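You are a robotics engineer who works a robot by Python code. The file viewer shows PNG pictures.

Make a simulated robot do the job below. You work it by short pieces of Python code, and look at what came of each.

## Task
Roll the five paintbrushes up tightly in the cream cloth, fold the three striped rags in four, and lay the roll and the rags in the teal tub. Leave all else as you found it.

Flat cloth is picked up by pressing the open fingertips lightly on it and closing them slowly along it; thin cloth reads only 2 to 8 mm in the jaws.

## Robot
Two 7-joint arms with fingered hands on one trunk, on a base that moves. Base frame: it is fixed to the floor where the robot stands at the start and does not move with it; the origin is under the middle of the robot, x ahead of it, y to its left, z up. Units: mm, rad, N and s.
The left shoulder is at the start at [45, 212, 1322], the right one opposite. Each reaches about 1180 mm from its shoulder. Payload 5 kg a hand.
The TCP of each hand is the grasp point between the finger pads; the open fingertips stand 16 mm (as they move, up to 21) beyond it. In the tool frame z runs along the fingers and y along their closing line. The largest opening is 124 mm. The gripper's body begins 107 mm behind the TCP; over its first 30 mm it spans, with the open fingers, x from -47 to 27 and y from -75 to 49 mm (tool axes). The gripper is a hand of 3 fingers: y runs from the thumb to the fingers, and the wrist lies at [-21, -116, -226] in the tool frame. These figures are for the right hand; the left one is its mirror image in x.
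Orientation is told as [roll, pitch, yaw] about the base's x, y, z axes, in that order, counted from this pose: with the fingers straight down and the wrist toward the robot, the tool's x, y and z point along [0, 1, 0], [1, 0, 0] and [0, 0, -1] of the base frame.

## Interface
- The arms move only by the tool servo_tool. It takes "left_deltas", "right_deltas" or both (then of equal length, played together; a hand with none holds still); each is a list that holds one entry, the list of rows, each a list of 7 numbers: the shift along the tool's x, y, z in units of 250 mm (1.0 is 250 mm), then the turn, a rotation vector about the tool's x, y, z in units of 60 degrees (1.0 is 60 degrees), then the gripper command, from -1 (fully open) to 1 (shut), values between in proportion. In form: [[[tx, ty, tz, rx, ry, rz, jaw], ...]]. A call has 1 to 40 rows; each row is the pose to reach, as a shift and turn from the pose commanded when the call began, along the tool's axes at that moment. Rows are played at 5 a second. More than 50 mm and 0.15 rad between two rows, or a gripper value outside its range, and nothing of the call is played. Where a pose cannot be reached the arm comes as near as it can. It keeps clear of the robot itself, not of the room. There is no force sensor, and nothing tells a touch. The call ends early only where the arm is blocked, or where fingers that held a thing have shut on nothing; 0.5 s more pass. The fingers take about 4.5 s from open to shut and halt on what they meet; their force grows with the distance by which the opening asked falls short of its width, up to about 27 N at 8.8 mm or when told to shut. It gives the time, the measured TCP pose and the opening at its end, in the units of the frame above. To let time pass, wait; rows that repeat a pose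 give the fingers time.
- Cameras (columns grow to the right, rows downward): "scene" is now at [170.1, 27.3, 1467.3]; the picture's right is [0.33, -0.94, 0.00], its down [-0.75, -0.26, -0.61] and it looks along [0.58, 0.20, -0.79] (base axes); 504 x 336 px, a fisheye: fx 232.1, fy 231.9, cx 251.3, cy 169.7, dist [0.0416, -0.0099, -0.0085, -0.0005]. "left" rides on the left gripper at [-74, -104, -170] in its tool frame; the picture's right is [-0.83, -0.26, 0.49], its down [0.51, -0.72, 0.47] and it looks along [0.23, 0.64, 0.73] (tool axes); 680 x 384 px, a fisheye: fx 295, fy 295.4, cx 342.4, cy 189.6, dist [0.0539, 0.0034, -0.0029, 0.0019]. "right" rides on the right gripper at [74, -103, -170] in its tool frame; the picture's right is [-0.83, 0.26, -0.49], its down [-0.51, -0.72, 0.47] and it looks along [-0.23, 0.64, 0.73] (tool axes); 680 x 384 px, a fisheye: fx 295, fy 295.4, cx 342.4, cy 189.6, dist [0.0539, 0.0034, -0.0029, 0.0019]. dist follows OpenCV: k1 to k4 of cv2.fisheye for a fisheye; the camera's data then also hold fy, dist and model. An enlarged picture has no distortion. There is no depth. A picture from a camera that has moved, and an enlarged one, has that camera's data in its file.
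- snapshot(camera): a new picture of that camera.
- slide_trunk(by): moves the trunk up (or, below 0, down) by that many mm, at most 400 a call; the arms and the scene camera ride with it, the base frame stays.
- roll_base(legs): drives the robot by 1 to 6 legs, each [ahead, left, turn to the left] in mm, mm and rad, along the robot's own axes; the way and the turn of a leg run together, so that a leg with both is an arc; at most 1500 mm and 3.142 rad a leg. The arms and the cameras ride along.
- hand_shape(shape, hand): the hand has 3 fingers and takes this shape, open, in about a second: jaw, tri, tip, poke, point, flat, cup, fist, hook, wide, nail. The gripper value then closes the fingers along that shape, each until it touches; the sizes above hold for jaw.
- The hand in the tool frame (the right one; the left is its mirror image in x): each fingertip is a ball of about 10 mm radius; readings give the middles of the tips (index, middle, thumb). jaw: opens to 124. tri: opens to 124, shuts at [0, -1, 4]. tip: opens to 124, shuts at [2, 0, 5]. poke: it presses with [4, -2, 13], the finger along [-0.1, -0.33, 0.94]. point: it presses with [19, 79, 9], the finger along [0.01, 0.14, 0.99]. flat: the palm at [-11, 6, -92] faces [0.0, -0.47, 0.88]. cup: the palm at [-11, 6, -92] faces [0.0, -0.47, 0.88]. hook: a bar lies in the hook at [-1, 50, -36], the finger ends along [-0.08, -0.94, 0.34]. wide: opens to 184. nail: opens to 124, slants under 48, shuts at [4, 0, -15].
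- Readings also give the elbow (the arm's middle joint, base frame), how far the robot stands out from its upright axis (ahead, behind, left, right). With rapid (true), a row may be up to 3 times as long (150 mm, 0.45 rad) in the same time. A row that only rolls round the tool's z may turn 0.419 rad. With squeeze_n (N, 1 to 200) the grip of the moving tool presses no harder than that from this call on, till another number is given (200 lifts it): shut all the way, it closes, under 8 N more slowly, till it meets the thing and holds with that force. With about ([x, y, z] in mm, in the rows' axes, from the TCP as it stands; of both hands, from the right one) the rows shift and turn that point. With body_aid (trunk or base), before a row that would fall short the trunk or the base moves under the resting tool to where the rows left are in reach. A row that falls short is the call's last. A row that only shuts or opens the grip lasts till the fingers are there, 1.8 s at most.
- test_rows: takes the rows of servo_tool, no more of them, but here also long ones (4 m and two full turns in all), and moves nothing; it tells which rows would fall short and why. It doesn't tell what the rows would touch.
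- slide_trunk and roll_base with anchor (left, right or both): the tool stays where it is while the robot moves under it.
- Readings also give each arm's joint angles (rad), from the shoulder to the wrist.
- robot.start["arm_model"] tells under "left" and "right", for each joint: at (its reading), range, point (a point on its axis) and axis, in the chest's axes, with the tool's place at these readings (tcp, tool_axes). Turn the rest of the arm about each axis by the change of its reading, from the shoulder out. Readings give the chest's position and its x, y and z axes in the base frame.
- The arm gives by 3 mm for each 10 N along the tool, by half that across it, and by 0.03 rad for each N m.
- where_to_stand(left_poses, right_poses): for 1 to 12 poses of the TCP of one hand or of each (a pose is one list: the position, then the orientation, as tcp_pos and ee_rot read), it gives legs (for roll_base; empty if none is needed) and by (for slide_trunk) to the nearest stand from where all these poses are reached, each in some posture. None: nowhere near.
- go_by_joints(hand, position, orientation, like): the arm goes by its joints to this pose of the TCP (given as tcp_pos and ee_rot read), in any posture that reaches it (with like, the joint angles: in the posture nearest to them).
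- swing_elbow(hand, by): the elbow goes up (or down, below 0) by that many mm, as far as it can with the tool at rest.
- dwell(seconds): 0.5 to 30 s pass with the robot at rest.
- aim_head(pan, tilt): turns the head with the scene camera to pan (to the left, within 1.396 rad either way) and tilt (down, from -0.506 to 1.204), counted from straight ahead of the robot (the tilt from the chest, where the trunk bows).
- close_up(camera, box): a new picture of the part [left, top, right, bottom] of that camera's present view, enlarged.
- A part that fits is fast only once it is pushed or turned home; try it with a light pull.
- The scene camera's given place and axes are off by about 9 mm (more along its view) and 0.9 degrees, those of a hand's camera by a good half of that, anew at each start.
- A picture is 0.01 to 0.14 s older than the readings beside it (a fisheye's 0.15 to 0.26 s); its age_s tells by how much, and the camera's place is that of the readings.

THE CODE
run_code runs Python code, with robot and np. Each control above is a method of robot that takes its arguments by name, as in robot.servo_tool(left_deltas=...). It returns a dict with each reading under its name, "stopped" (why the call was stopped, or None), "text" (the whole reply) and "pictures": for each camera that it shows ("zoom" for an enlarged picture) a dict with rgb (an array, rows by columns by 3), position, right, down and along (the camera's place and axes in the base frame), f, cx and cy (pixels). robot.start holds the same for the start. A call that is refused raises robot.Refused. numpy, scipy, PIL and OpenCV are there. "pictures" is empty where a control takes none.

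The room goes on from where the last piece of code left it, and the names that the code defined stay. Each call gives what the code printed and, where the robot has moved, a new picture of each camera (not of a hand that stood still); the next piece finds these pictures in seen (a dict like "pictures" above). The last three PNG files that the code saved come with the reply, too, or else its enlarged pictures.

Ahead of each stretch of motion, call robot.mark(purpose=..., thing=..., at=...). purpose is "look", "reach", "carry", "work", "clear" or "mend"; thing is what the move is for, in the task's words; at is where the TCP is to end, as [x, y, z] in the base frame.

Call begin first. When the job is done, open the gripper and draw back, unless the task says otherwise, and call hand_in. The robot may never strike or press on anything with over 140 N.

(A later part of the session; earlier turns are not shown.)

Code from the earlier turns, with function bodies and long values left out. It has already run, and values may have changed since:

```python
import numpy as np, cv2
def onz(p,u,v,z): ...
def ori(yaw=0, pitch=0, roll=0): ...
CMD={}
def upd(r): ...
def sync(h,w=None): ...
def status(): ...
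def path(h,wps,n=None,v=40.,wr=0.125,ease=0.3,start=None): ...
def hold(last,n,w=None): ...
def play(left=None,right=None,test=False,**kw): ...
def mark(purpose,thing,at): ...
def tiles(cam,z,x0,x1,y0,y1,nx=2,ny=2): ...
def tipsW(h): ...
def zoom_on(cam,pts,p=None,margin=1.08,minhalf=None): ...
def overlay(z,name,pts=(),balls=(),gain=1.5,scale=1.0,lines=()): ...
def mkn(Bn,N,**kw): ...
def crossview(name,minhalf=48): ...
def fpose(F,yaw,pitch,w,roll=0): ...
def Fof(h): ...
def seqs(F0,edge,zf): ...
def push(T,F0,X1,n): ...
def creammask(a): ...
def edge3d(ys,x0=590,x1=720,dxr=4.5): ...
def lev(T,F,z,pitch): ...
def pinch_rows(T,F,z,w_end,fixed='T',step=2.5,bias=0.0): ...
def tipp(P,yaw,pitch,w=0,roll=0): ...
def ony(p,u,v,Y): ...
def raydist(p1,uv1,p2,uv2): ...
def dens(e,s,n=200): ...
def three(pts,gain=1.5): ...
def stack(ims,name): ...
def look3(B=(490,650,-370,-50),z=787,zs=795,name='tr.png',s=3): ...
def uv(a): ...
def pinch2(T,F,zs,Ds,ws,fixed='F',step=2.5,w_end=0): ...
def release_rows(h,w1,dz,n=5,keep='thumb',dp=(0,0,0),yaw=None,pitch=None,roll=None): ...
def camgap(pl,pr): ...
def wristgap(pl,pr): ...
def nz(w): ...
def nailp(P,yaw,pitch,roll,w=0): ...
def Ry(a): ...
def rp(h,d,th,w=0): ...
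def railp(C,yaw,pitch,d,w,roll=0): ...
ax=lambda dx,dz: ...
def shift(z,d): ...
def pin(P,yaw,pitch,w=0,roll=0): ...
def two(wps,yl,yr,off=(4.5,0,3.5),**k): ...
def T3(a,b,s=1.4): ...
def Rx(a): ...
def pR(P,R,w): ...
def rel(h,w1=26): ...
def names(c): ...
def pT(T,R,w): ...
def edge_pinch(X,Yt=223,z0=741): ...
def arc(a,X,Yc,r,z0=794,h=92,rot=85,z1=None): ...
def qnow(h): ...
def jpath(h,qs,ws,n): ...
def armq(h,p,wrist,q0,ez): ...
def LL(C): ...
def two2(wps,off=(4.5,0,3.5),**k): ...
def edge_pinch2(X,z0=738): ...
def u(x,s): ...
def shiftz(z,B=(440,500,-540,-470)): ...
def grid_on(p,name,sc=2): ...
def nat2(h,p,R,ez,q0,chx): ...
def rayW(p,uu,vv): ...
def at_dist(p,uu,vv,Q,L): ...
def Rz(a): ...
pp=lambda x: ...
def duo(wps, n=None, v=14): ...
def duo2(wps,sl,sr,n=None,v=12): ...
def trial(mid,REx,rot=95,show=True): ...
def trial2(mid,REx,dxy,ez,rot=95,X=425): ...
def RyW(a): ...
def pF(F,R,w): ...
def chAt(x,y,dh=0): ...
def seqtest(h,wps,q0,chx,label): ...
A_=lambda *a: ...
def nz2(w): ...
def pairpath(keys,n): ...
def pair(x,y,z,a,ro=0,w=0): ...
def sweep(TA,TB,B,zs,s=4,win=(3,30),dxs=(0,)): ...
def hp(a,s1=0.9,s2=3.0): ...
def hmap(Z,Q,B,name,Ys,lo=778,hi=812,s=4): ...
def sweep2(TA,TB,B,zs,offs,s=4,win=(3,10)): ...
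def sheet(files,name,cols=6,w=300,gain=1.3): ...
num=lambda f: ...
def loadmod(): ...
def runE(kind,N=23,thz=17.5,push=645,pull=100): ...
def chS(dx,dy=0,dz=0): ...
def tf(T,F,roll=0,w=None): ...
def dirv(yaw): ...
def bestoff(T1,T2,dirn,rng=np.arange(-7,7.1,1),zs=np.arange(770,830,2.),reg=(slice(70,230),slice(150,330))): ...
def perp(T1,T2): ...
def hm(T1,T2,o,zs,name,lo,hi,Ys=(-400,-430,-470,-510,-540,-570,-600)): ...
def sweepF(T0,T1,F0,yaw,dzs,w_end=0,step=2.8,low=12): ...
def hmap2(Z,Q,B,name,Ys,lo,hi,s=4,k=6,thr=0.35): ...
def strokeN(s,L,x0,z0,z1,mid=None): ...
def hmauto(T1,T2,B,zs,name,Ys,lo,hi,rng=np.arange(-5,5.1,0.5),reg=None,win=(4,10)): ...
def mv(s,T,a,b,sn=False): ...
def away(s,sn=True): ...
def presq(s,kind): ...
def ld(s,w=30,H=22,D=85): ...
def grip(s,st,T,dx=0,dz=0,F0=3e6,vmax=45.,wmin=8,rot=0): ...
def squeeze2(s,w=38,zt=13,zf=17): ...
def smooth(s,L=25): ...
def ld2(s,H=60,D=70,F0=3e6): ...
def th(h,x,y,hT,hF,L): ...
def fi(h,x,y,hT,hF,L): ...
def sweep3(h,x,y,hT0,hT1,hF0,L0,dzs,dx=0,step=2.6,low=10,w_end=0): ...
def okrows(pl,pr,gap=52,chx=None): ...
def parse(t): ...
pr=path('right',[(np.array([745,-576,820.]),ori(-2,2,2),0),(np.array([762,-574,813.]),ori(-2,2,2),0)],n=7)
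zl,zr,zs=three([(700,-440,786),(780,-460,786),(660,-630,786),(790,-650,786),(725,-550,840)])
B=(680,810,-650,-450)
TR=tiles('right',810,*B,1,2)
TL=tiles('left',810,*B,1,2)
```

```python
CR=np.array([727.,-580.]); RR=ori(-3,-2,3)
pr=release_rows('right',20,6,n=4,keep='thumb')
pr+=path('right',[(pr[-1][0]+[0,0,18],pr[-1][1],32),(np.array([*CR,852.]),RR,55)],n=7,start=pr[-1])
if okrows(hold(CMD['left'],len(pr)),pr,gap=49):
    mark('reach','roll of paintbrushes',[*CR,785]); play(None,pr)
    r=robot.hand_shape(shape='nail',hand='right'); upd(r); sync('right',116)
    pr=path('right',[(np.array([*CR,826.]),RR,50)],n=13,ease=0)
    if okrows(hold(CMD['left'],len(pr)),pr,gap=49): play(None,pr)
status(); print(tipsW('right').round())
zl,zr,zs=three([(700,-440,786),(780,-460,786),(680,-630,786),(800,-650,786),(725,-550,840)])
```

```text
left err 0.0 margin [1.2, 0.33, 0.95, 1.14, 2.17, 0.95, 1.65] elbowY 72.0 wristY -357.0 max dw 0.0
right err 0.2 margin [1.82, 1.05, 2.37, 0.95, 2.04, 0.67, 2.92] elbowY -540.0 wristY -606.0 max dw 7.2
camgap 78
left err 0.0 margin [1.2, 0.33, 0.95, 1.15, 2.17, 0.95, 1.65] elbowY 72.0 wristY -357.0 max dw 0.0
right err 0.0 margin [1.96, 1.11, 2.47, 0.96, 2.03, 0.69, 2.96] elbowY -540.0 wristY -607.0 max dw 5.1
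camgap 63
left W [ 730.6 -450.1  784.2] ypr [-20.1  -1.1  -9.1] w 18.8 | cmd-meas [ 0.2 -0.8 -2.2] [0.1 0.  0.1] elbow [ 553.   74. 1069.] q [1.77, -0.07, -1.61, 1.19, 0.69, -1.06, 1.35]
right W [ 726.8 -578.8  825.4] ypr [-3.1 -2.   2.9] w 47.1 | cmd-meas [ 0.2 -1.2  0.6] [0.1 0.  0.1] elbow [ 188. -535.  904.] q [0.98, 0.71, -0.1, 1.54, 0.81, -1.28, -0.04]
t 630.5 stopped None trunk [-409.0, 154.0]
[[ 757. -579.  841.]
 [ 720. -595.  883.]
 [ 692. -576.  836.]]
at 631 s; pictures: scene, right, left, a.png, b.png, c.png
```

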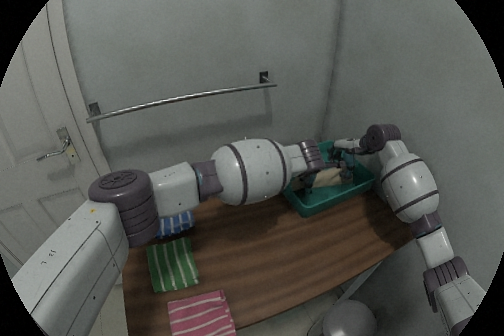

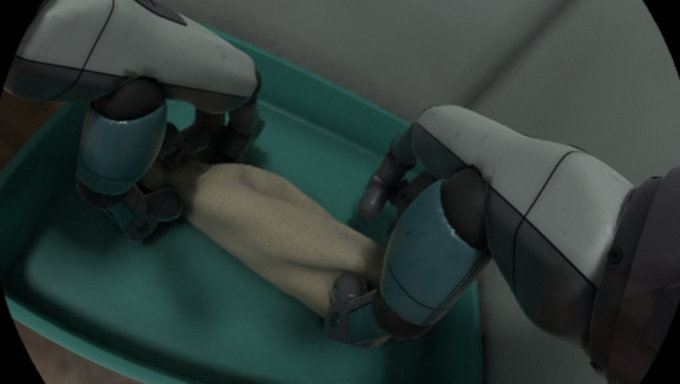

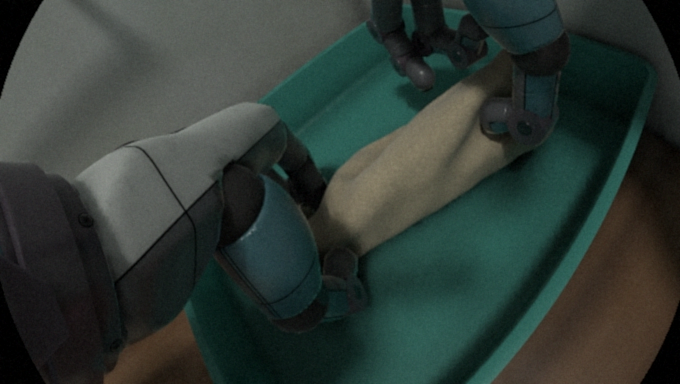

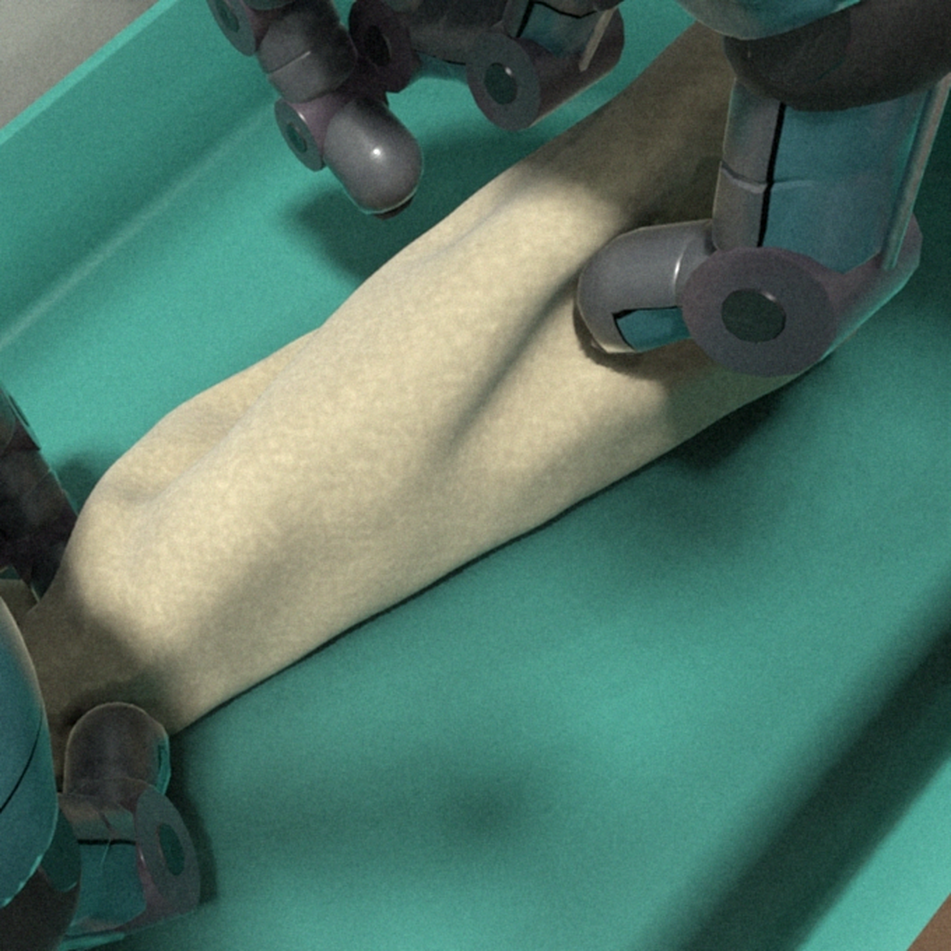

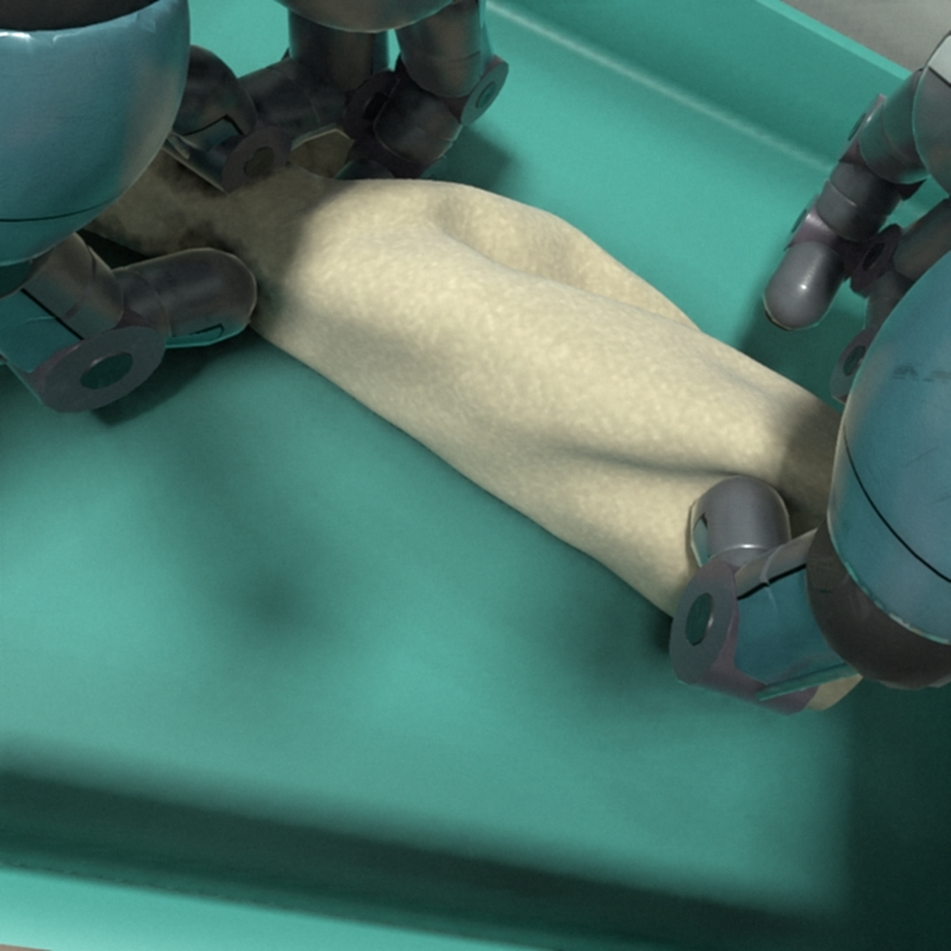

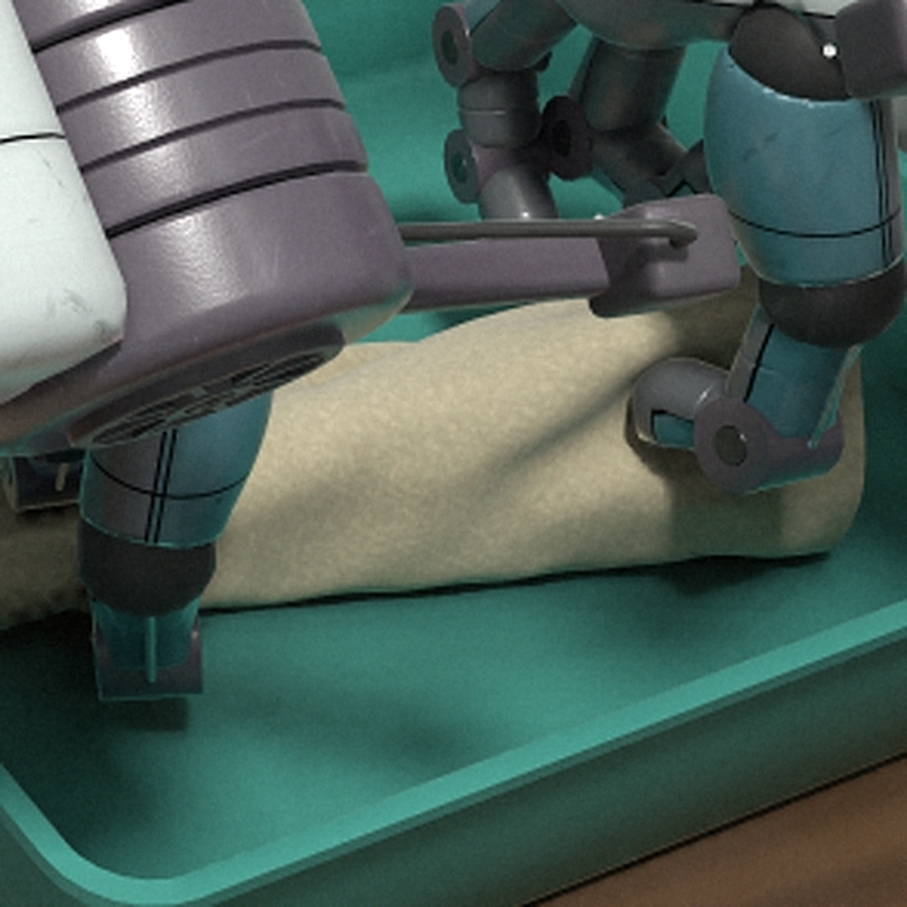

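```python
print([onz(zr,u(a,1.4),u(b,1.4),794).round()[:2].tolist() for a,b in [(260,335),(450,465),(600,565),(670,612),(815,708)]])
print([onz(zl,u(a,1.4),u(b,1.4),794).round()[:2].tolist() for a,b in [(180,735),(400,600),(600,490),(780,385)]])
B=(670,810,-650,-450)
TR=tiles('right',815,*B,1,2); TL=tiles('left',815,*B,1,2)
Z2,Q2=hmauto(TR,TL,B,np.arange(780,850,1.5),'b.png',[-480,-510,-540,-560,-580],780,850,rng=np.arange(-3,3.1,1))
status(); print(tipsW('left').round())
```

```text
[[712.0, -460.0], [700.0, -514.0], [690.0, -559.0], [685.0, -580.0], [676.0, -625.0]]
[[708.0, -457.0], [697.0, -510.0], [685.0, -556.0], [676.0, -597.0]]
offset -2.0 0.45
left W [ 730.6 -450.1  784.2] ypr [-20.1  -1.1  -9.1] w 18.8 | cmd-meas [ 0.2 -0.8 -2.2] [0.1 0.  0.1] elbow [ 553.   74. 1069.] q [1.77, -0.07, -1.61, 1.19, 0.69, -1.06, 1.35]
right W [ 726.8 -578.8  825.4] ypr [-3.1 -2.   2.9] w 47.1 | cmd-meas [ 0.2 -1.2  0.6] [0.1 0.  0.1] elbow [ 188. -535.  904.] q [0.98, 0.71, -0.1, 1.54, 0.81, -1.28, -0.04]
t 630.5 stopped None trunk [-409.0, 154.0]
[[ 749. -459.  799.]
 [ 732. -427.  841.]
 [ 710. -443.  801.]]
at 631 s; pictures: b.png
```

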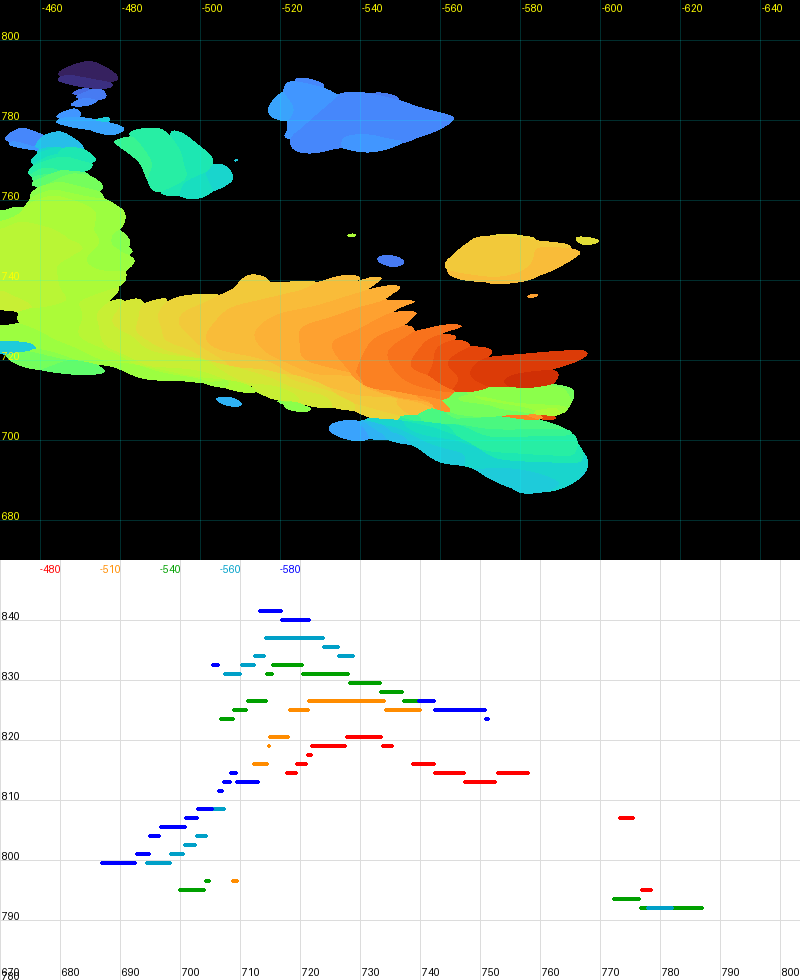

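```python
w=47
pr=path('right',[(np.array([700,-579,843.]),RR,w),(np.array([676,-579,832.]),RR,w)],n=5)
pr+=path('right',[(np.array([676,-579,808.]),RR,w),(np.array([690,-579,804.5]),RR,w),(np.array([722,-579,804.]),RR,w)],n=11,start=pr[-1])
if okrows(hold(CMD['left'],len(pr)),pr,gap=49):
    mark('work','cream cloth',pr[-1][0]); play(None,pr)
status(); print(tipsW('right').round())
zl,zr,zs=three([(700,-440,786),(780,-460,786),(680,-630,786),(800,-650,786),(725,-550,840)])
```

```text
left err 0.0 margin [1.2, 0.33, 0.95, 1.15, 2.17, 0.95, 1.65] elbowY 72.0 wristY -357.0 max dw 0.0
right err 0.2 margin [1.98, 1.1, 2.47, 0.84, 2.01, 0.69, 2.95] elbowY -548.0 wristY -606.0 max dw 1.3
camgap 52
left W [ 730.6 -450.3  783.6] ypr [-20.1  -1.1  -9.1] w 18.8 | cmd-meas [ 0.1 -0.6 -1.6] [0.1 0.  0.1] elbow [ 553.   73. 1069.] q [1.77, -0.07, -1.61, 1.19, 0.69, -1.06, 1.35]
right W [ 722.5 -578.7  804.2] ypr [-3.2 -2.2  3.2] w 48.8 | cmd-meas [-0.5 -0.3 -0.2] [-0.2  0.2  0.2] elbow [ 178. -533.  897.] q [0.94, 0.7, -0.09, 1.54, 0.81, -1.24, -0.04]
t 634.6 stopped None trunk [-409.0, 154.0]
[[ 756. -578.  819.]
 [ 716. -594.  860.]
 [ 687. -574.  818.]]
at 635 s; pictures: scene, right, a.png, b.png, c.png
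```

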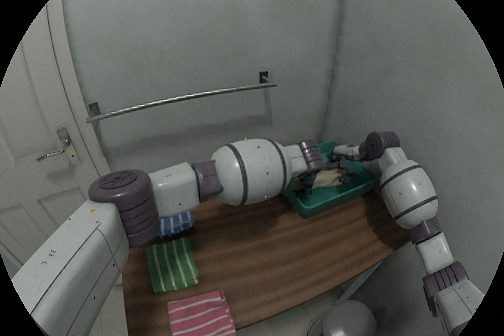

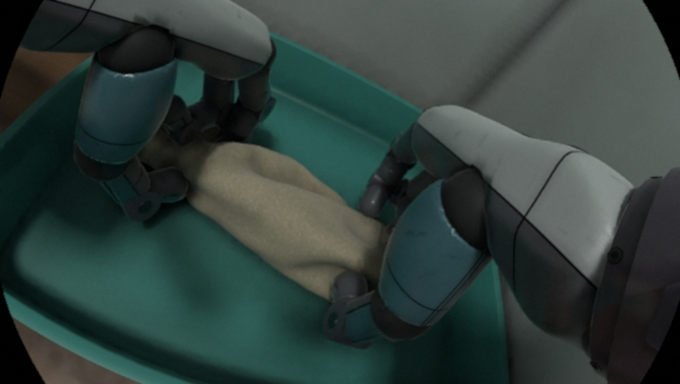

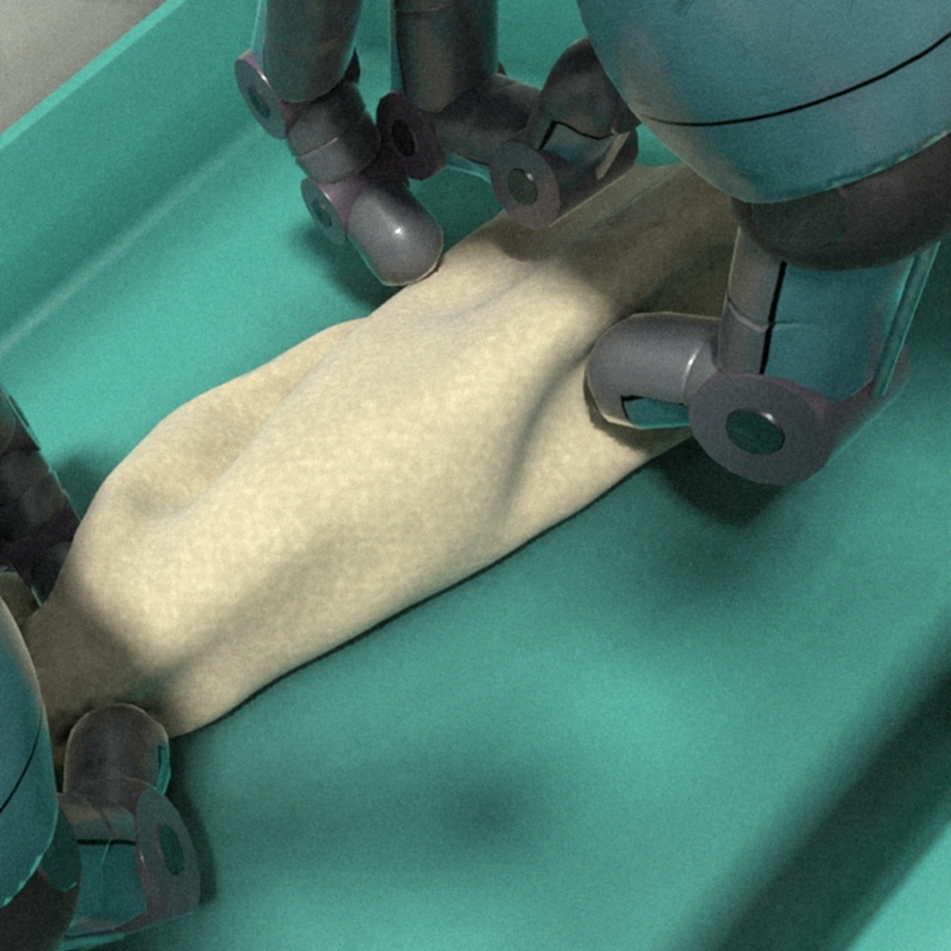

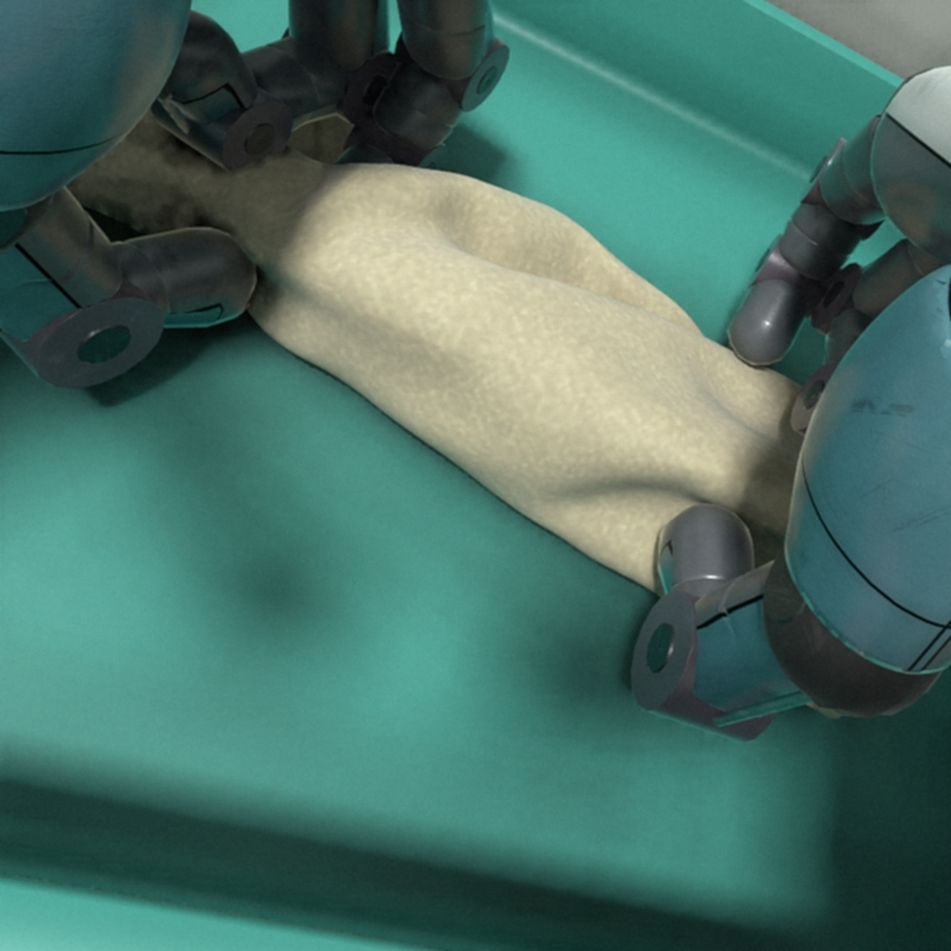

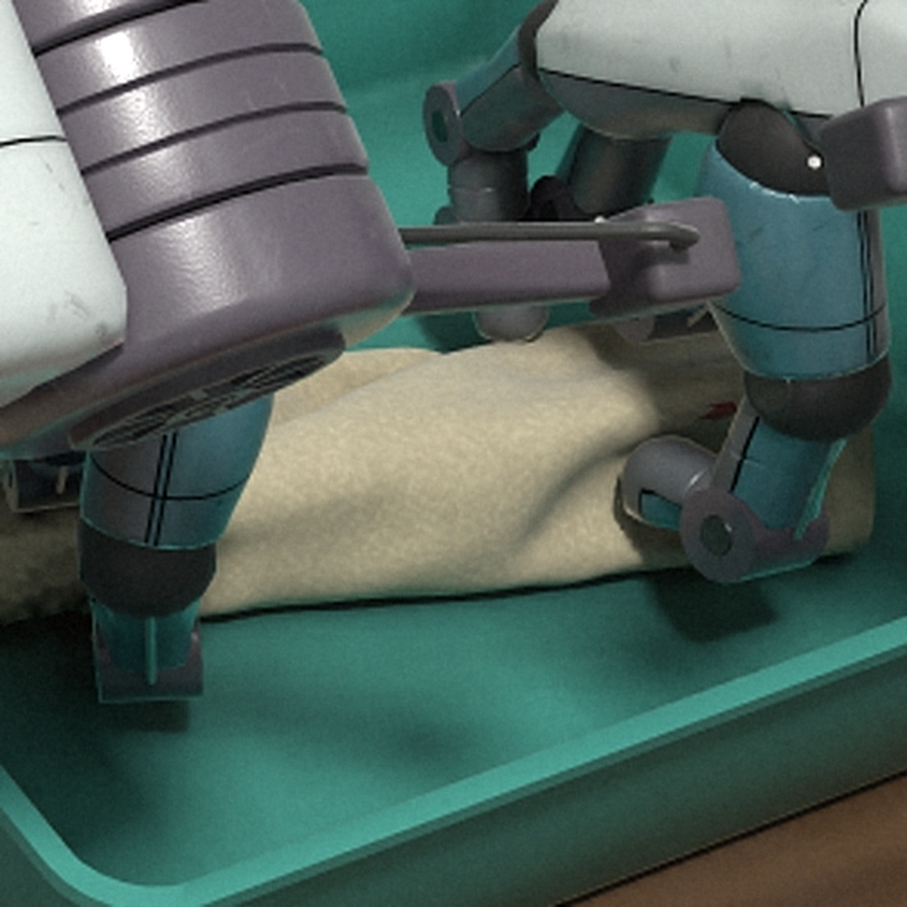

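```python
for z in (800,815,830): print(onz(zs,u(715,1.8),u(410,1.8),z).round())
P=onz(zs,u(715,1.8),u(410,1.8),818)
overlay(zoom_on('scene',[P],minhalf=42),'a.png',gain=2.2,scale=1.8)
overlay(zoom_on('left',[P],minhalf=60),'b.png',gain=2.2,scale=1.3)
overlay(zoom_on('right',[[730,-450,800]],minhalf=70),'c.png',gain=2.4,scale=1.3)
```

```text
[ 716. -614.  800.]
[ 703. -599.  815.]
[ 691. -583.  830.]
at 635 s; pictures: a.png, b.png, c.png
```

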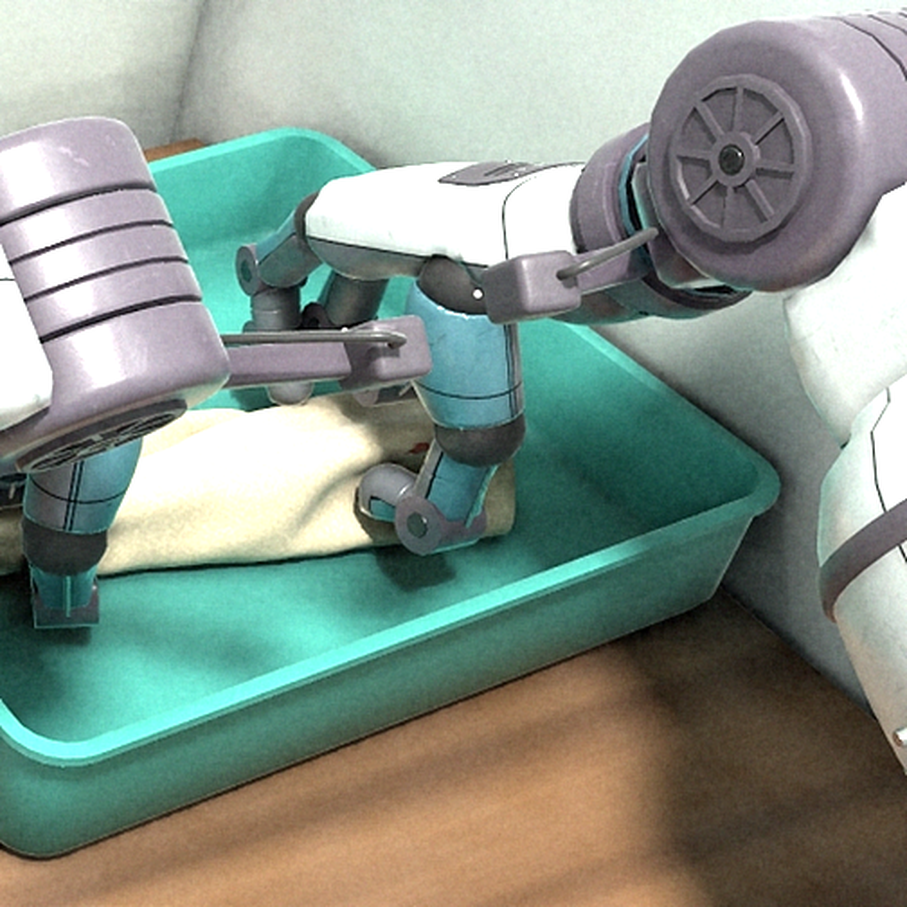

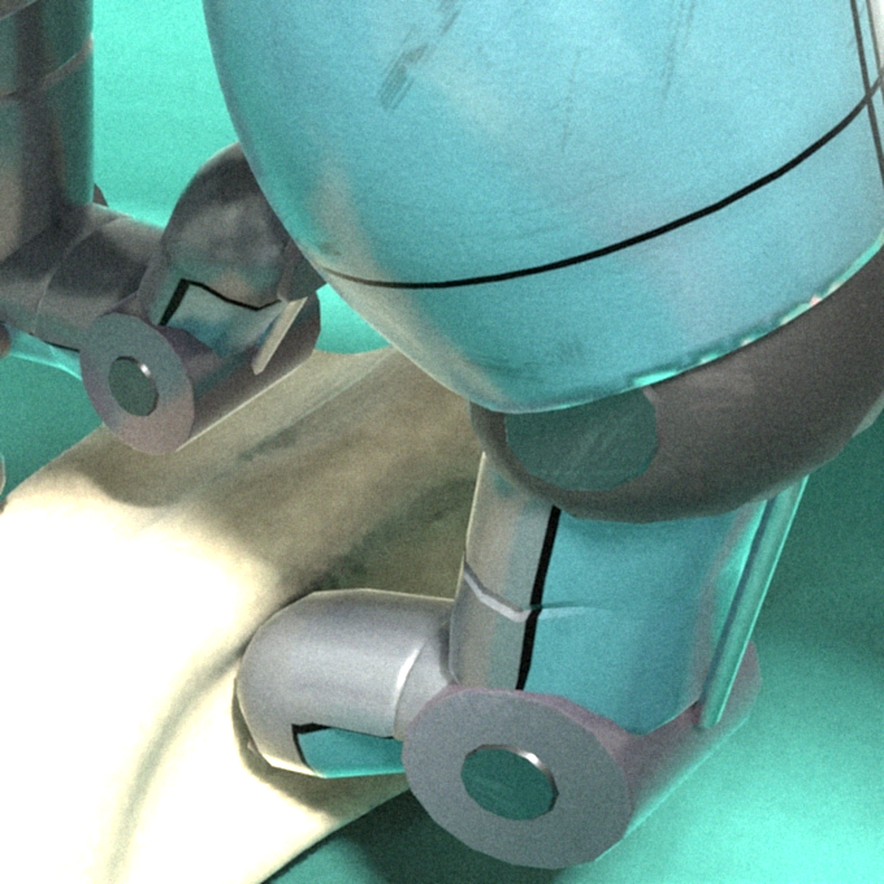

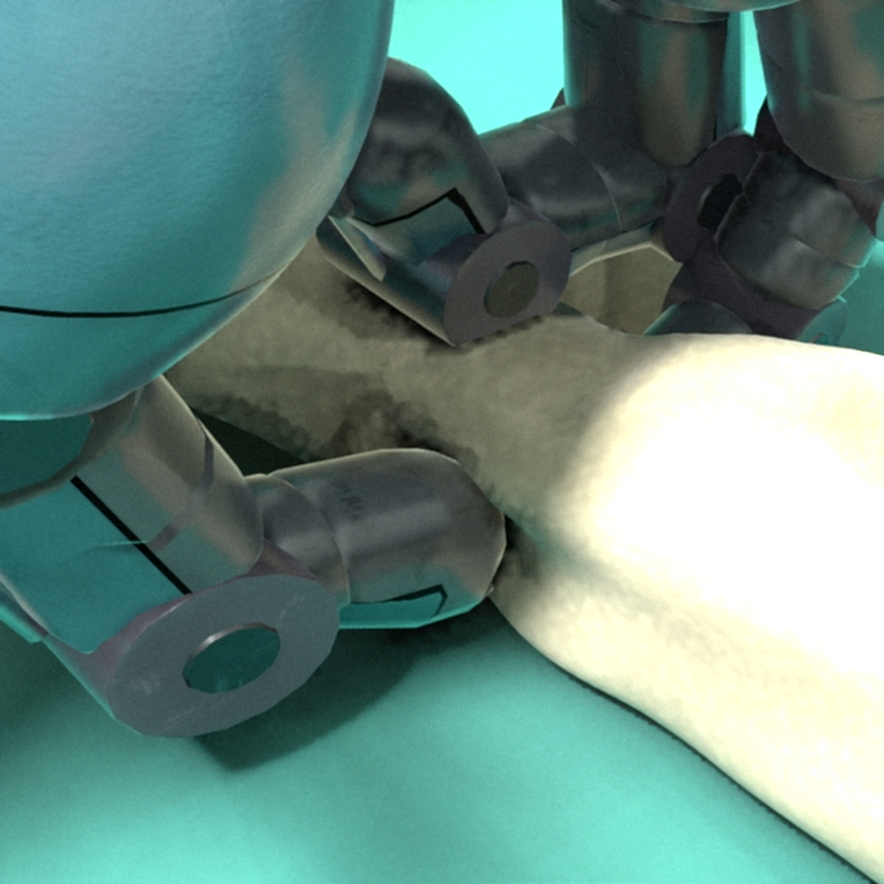

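```python
p,R,w=CMD['left']
pl=path('left',[(p+[0,0,0.5],ori(-15,-1,-10),36)],n=6,ease=0)
pr=path('right',[(CMD['right'][0]+[-5,0,3],RR,52)],n=6,ease=0)
if okrows(pl,pr,gap=49):
    mark('mend','roll of paintbrushes',pl[-1][0]); play(pl,pr)
status(); print(tipsW('left').round(),tipsW('right').round())
zl,zr,zs=three([(700,-440,786),(780,-460,786),(680,-630,786),(800,-650,786),(725,-550,840)])
```

```text
left err 0.0 margin [1.2, 0.32, 0.95, 1.15, 2.18, 0.9, 1.55] elbowY 69.0 wristY -362.0 max dw 2.8
right err 0.0 margin [2.02, 1.11, 2.47, 0.96, 2.04, 0.76, 2.96] elbowY -534.0 wristY -606.0 max dw 0.8
camgap 46
left W [ 730.6 -450.3  783.6] ypr [-20.1  -1.1  -9.1] w 18.8 | cmd-meas [ 0.1 -0.6 -1.6] [0.1 0.  0.1] elbow [ 553.   73. 1069.] q [1.77, -0.07, -1.61, 1.19, 0.69, -1.06, 1.35]
right W [ 722.5 -578.7  804.2] ypr [-3.2 -2.2  3.2] w 48.8 | cmd-meas [-0.5 -0.3 -0.2] [-0.2  0.2  0.2] elbow [ 178. -533.  897.] q [0.94, 0.7, -0.09, 1.54, 0.81, -1.24, -0.04]
t 634.6 stopped None trunk [-409.0, 154.0]
[[ 747. -459.  798.]
 [ 732. -427.  840.]
 [ 710. -444.  800.]] [[ 756. -578.  819.]
 [ 716. -594.  860.]
 [ 687. -574.  818.]]
at 635 s; pictures: a.png, b.png, c.png
```

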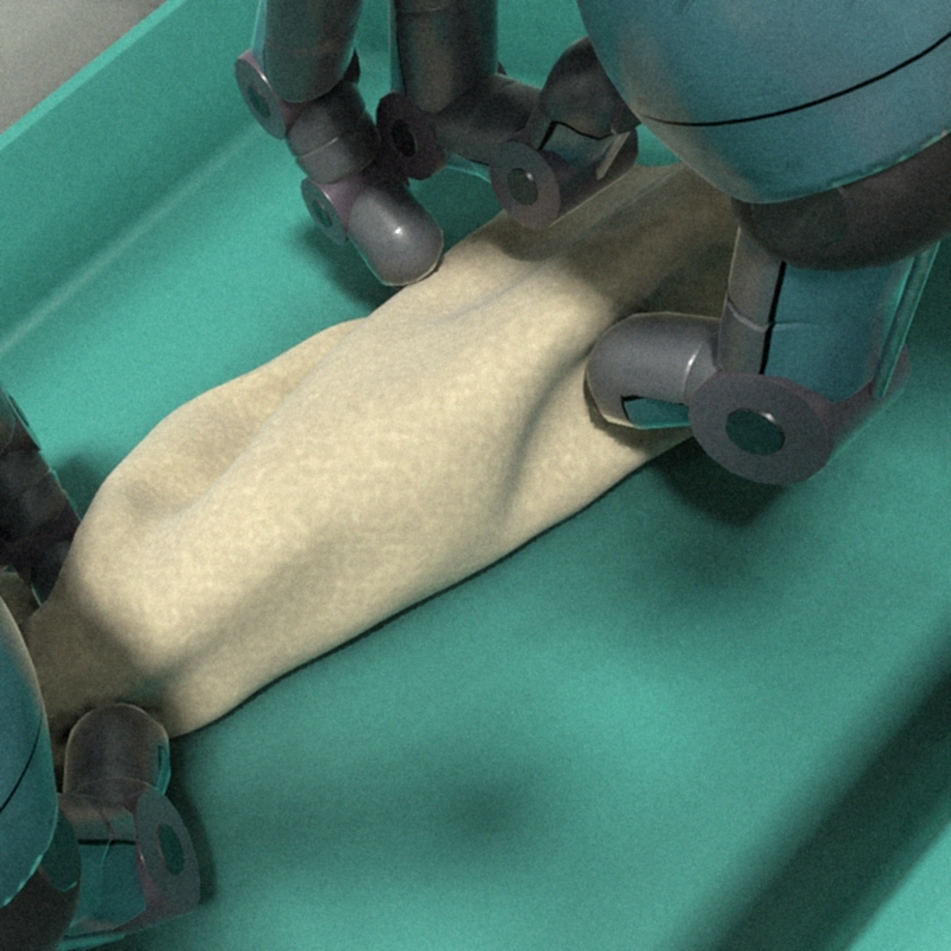

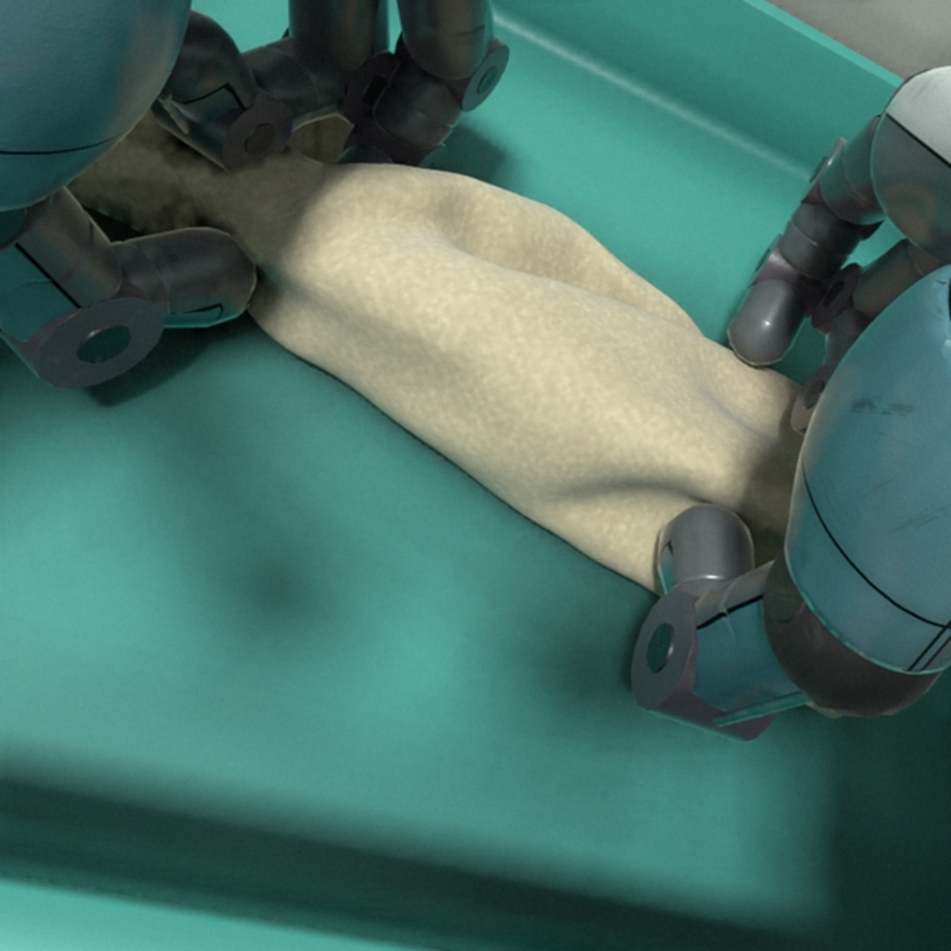

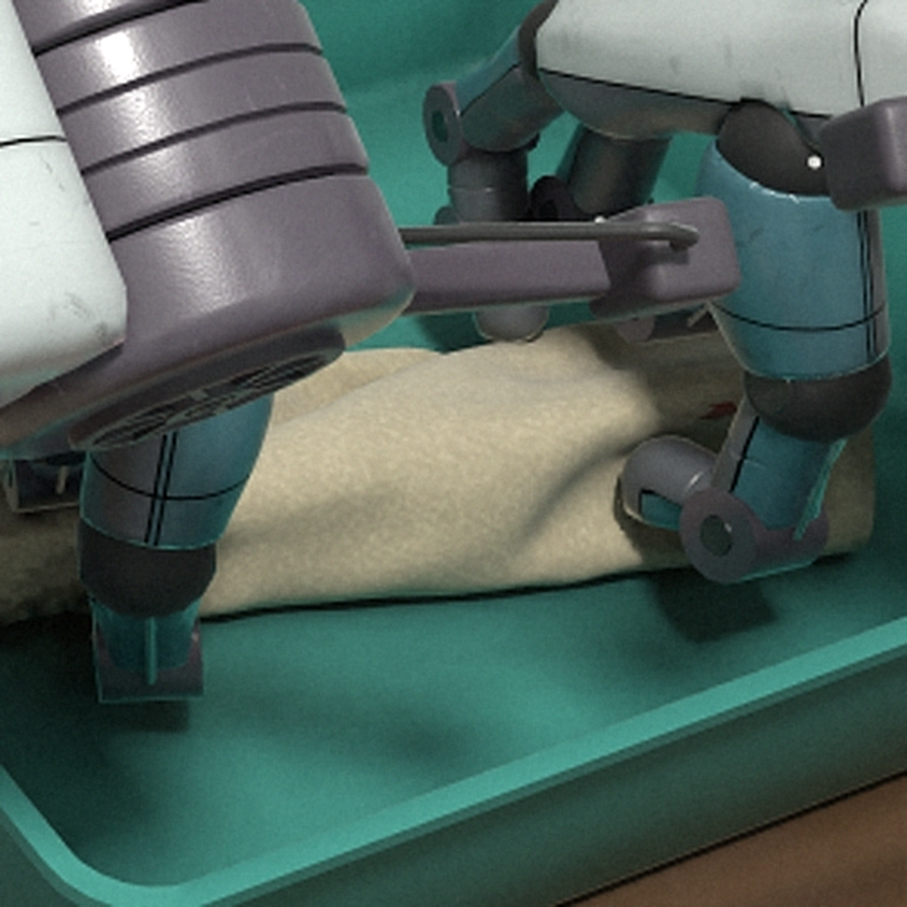

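```python
p,R,w=CMD['left']
pl=path('left',[(p+[0,0,0.5],ori(-19,-1,-11),36)],n=6,ease=0)
pr=path('right',[(CMD['right'][0]+[-5,0,3],RR,52)],n=6,ease=0)
if okrows(pl,pr,gap=49):
    mark('mend','roll of paintbrushes',pl[-1][0]); play(pl,pr)
status(); print(tipsW('left').round(),tipsW('right').round())
zl,zr,zs=three([(700,-440,786),(780,-460,786),(680,-630,786),(800,-650,786),(725,-550,840)])
```

```text
left err 0.0 margin [1.2, 0.33, 0.95, 1.15, 2.17, 0.95, 1.62] elbowY 73.0 wristY -356.0 max dw 2.8
right err 0.0 margin [2.02, 1.11, 2.47, 0.96, 2.04, 0.76, 2.96] elbowY -534.0 wristY -606.0 max dw 0.8
camgap 53
left W [ 730.5 -450.7  782.8] ypr [-19.   -1.  -10.7] w 34.8 | cmd-meas [ 0.2 -0.2 -0.3] [-0.3  0.1 -0. ] elbow [ 552.   77. 1064.] q [1.76, -0.06, -1.6, 1.19, 0.68, -1.05, 1.38]
right W [ 716.8 -578.7  806.6] ypr [-3.3 -2.2  3.1] w 51.3 | cmd-meas [ 0.2 -0.3  0.4] [-0.1  0.2  0.3] elbow [ 173. -534.  897.] q [0.93, 0.71, -0.09, 1.56, 0.82, -1.25, -0.04]
t 636.2 stopped None trunk [-409.0, 154.0]
[[ 755. -461.  798.]
 [ 733. -427.  836.]
 [ 703. -441.  799.]] [[ 752. -578.  819.]
 [ 710. -594.  862.]
 [ 680. -574.  818.]]
at 636 s; pictures: scene, right, left, a.png, b.png, c.png
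```

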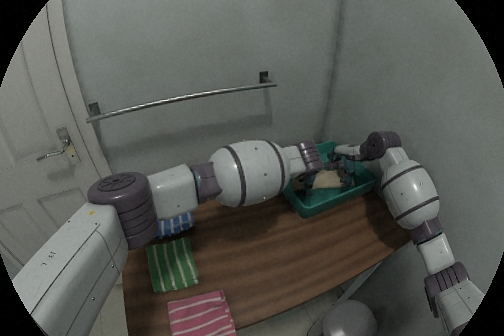

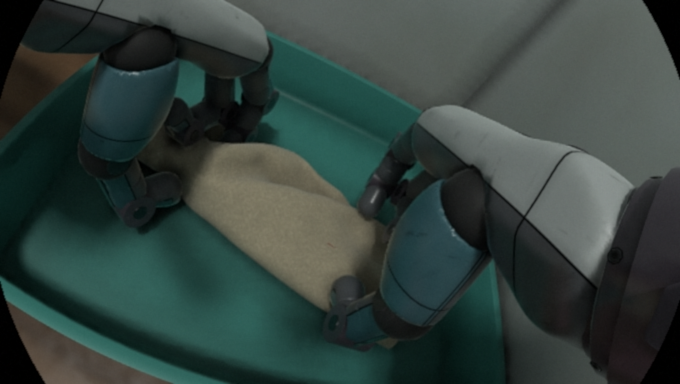

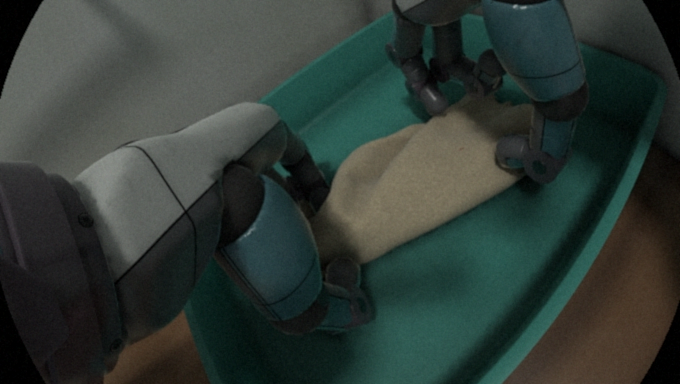

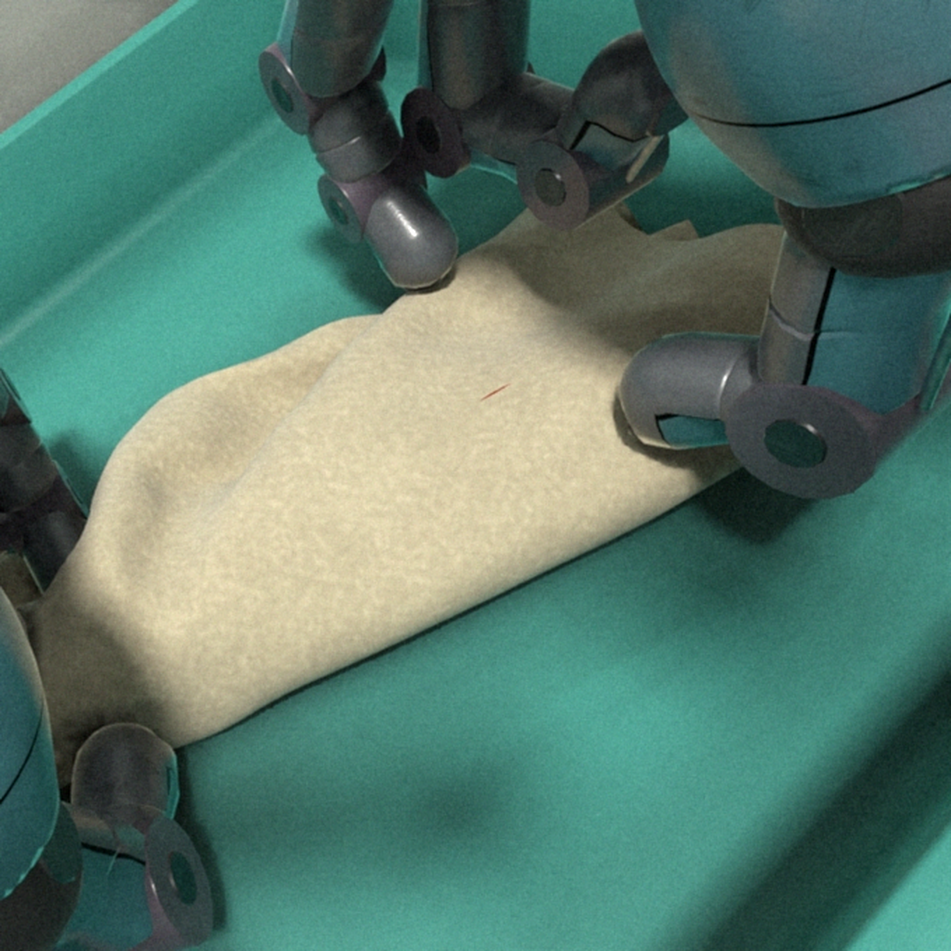

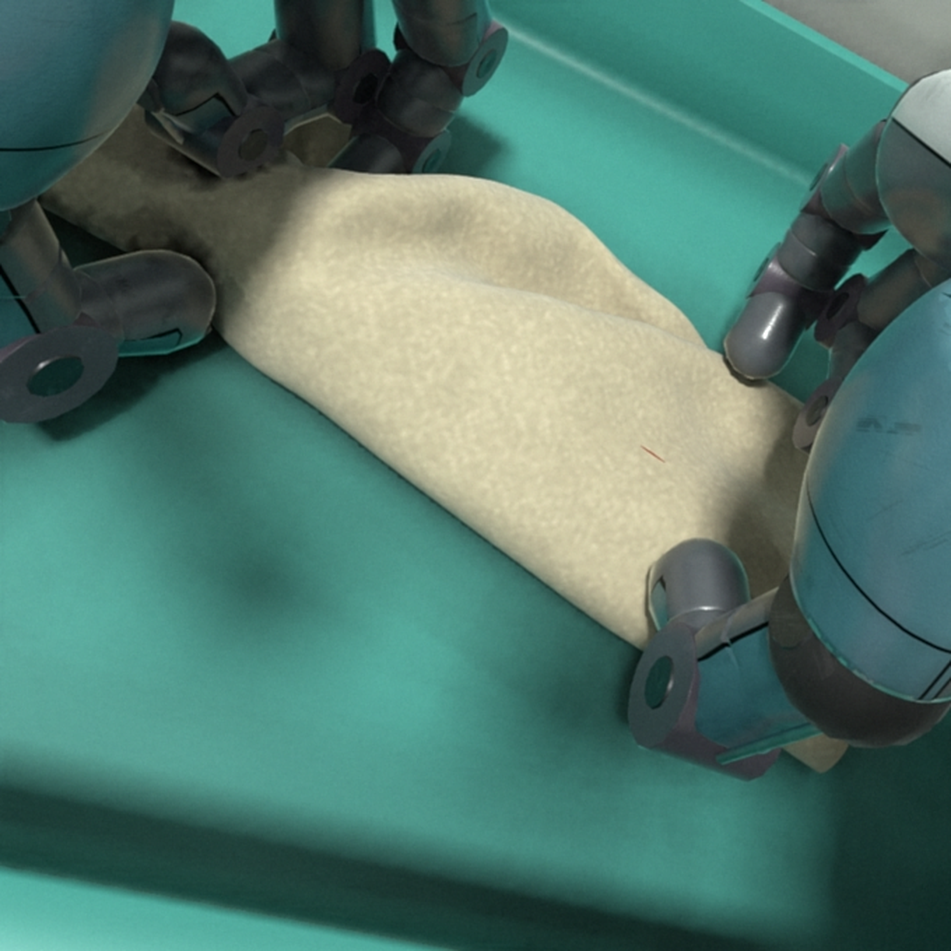

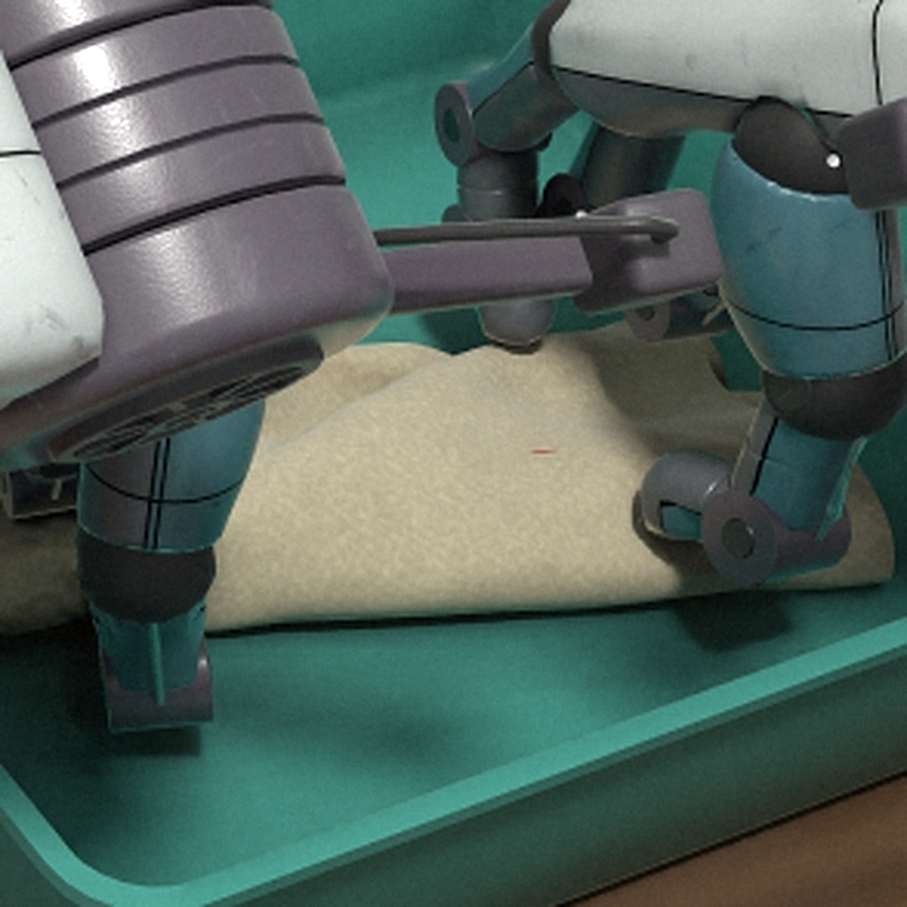

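```python
print([onz(zr,u(a,1.4),u(b,1.4),794).round()[:2].tolist() for a,b in [(225,340),(400,475),(560,592),(640,648),(822,770)]])
print([onz(zl,u(a,1.4),u(b,1.4),794).round()[:2].tolist() for a,b in [(180,748),(400,645),(600,545),(735,472)]])
def tri2(z1,p1,z2,p2):
    A=[];b=[]
    for z,(a_,b_) in ((z1,p1),(z2,p2)):
        d=z['along']+(a_-z['cx'])/z['f']*z['right']+(b_-z['cy'])/z['f']*z['down']; d/=np.linalg.norm(d); M=np.eye(3)-np.outer(d,d); A.append(M); b.append(M@z['position'])
    return np.linalg.lstsq(np.vstack(A),np.concatenate(b),rcond=None)[0]
print('red',tri2(zl,(u(495,1.4),u(392,1.4)),zs,(u(542,1.8),u(451,1.8))).round(),tri2(zr,(u(652,1.4),u(454,1.4)),zs,(u(542,1.8),u(451,1.8))).round(),tri2(zr,(u(652,1.4),u(454,1.4)),zl,(u(495,1.4),u(392,1.4))).round())
B=(660,810,-650,-450)
TR=tiles('right',810,*B,2,2); TL=tiles('left',810,*B,2,2)
Z2,Q2=hmauto(TR,TL,B,np.arange(780,835,1.),'b.png',[-480,-510,-540,-560,-580],780,835,rng=np.arange(-4,4.1,.5))
```

```text
[[705.0, -459.0], [691.0, -507.0], [679.0, -551.0], [674.0, -573.0], [662.0, -626.0]]
[[703.0, -454.0], [689.0, -503.0], [677.0, -546.0], [670.0, -576.0]]
red [ 714. -558.  806.] [ 718. -562.  801.] [ 719. -563.  799.]
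offset -2.5 0.57
at 636 s; pictures: b.png
```

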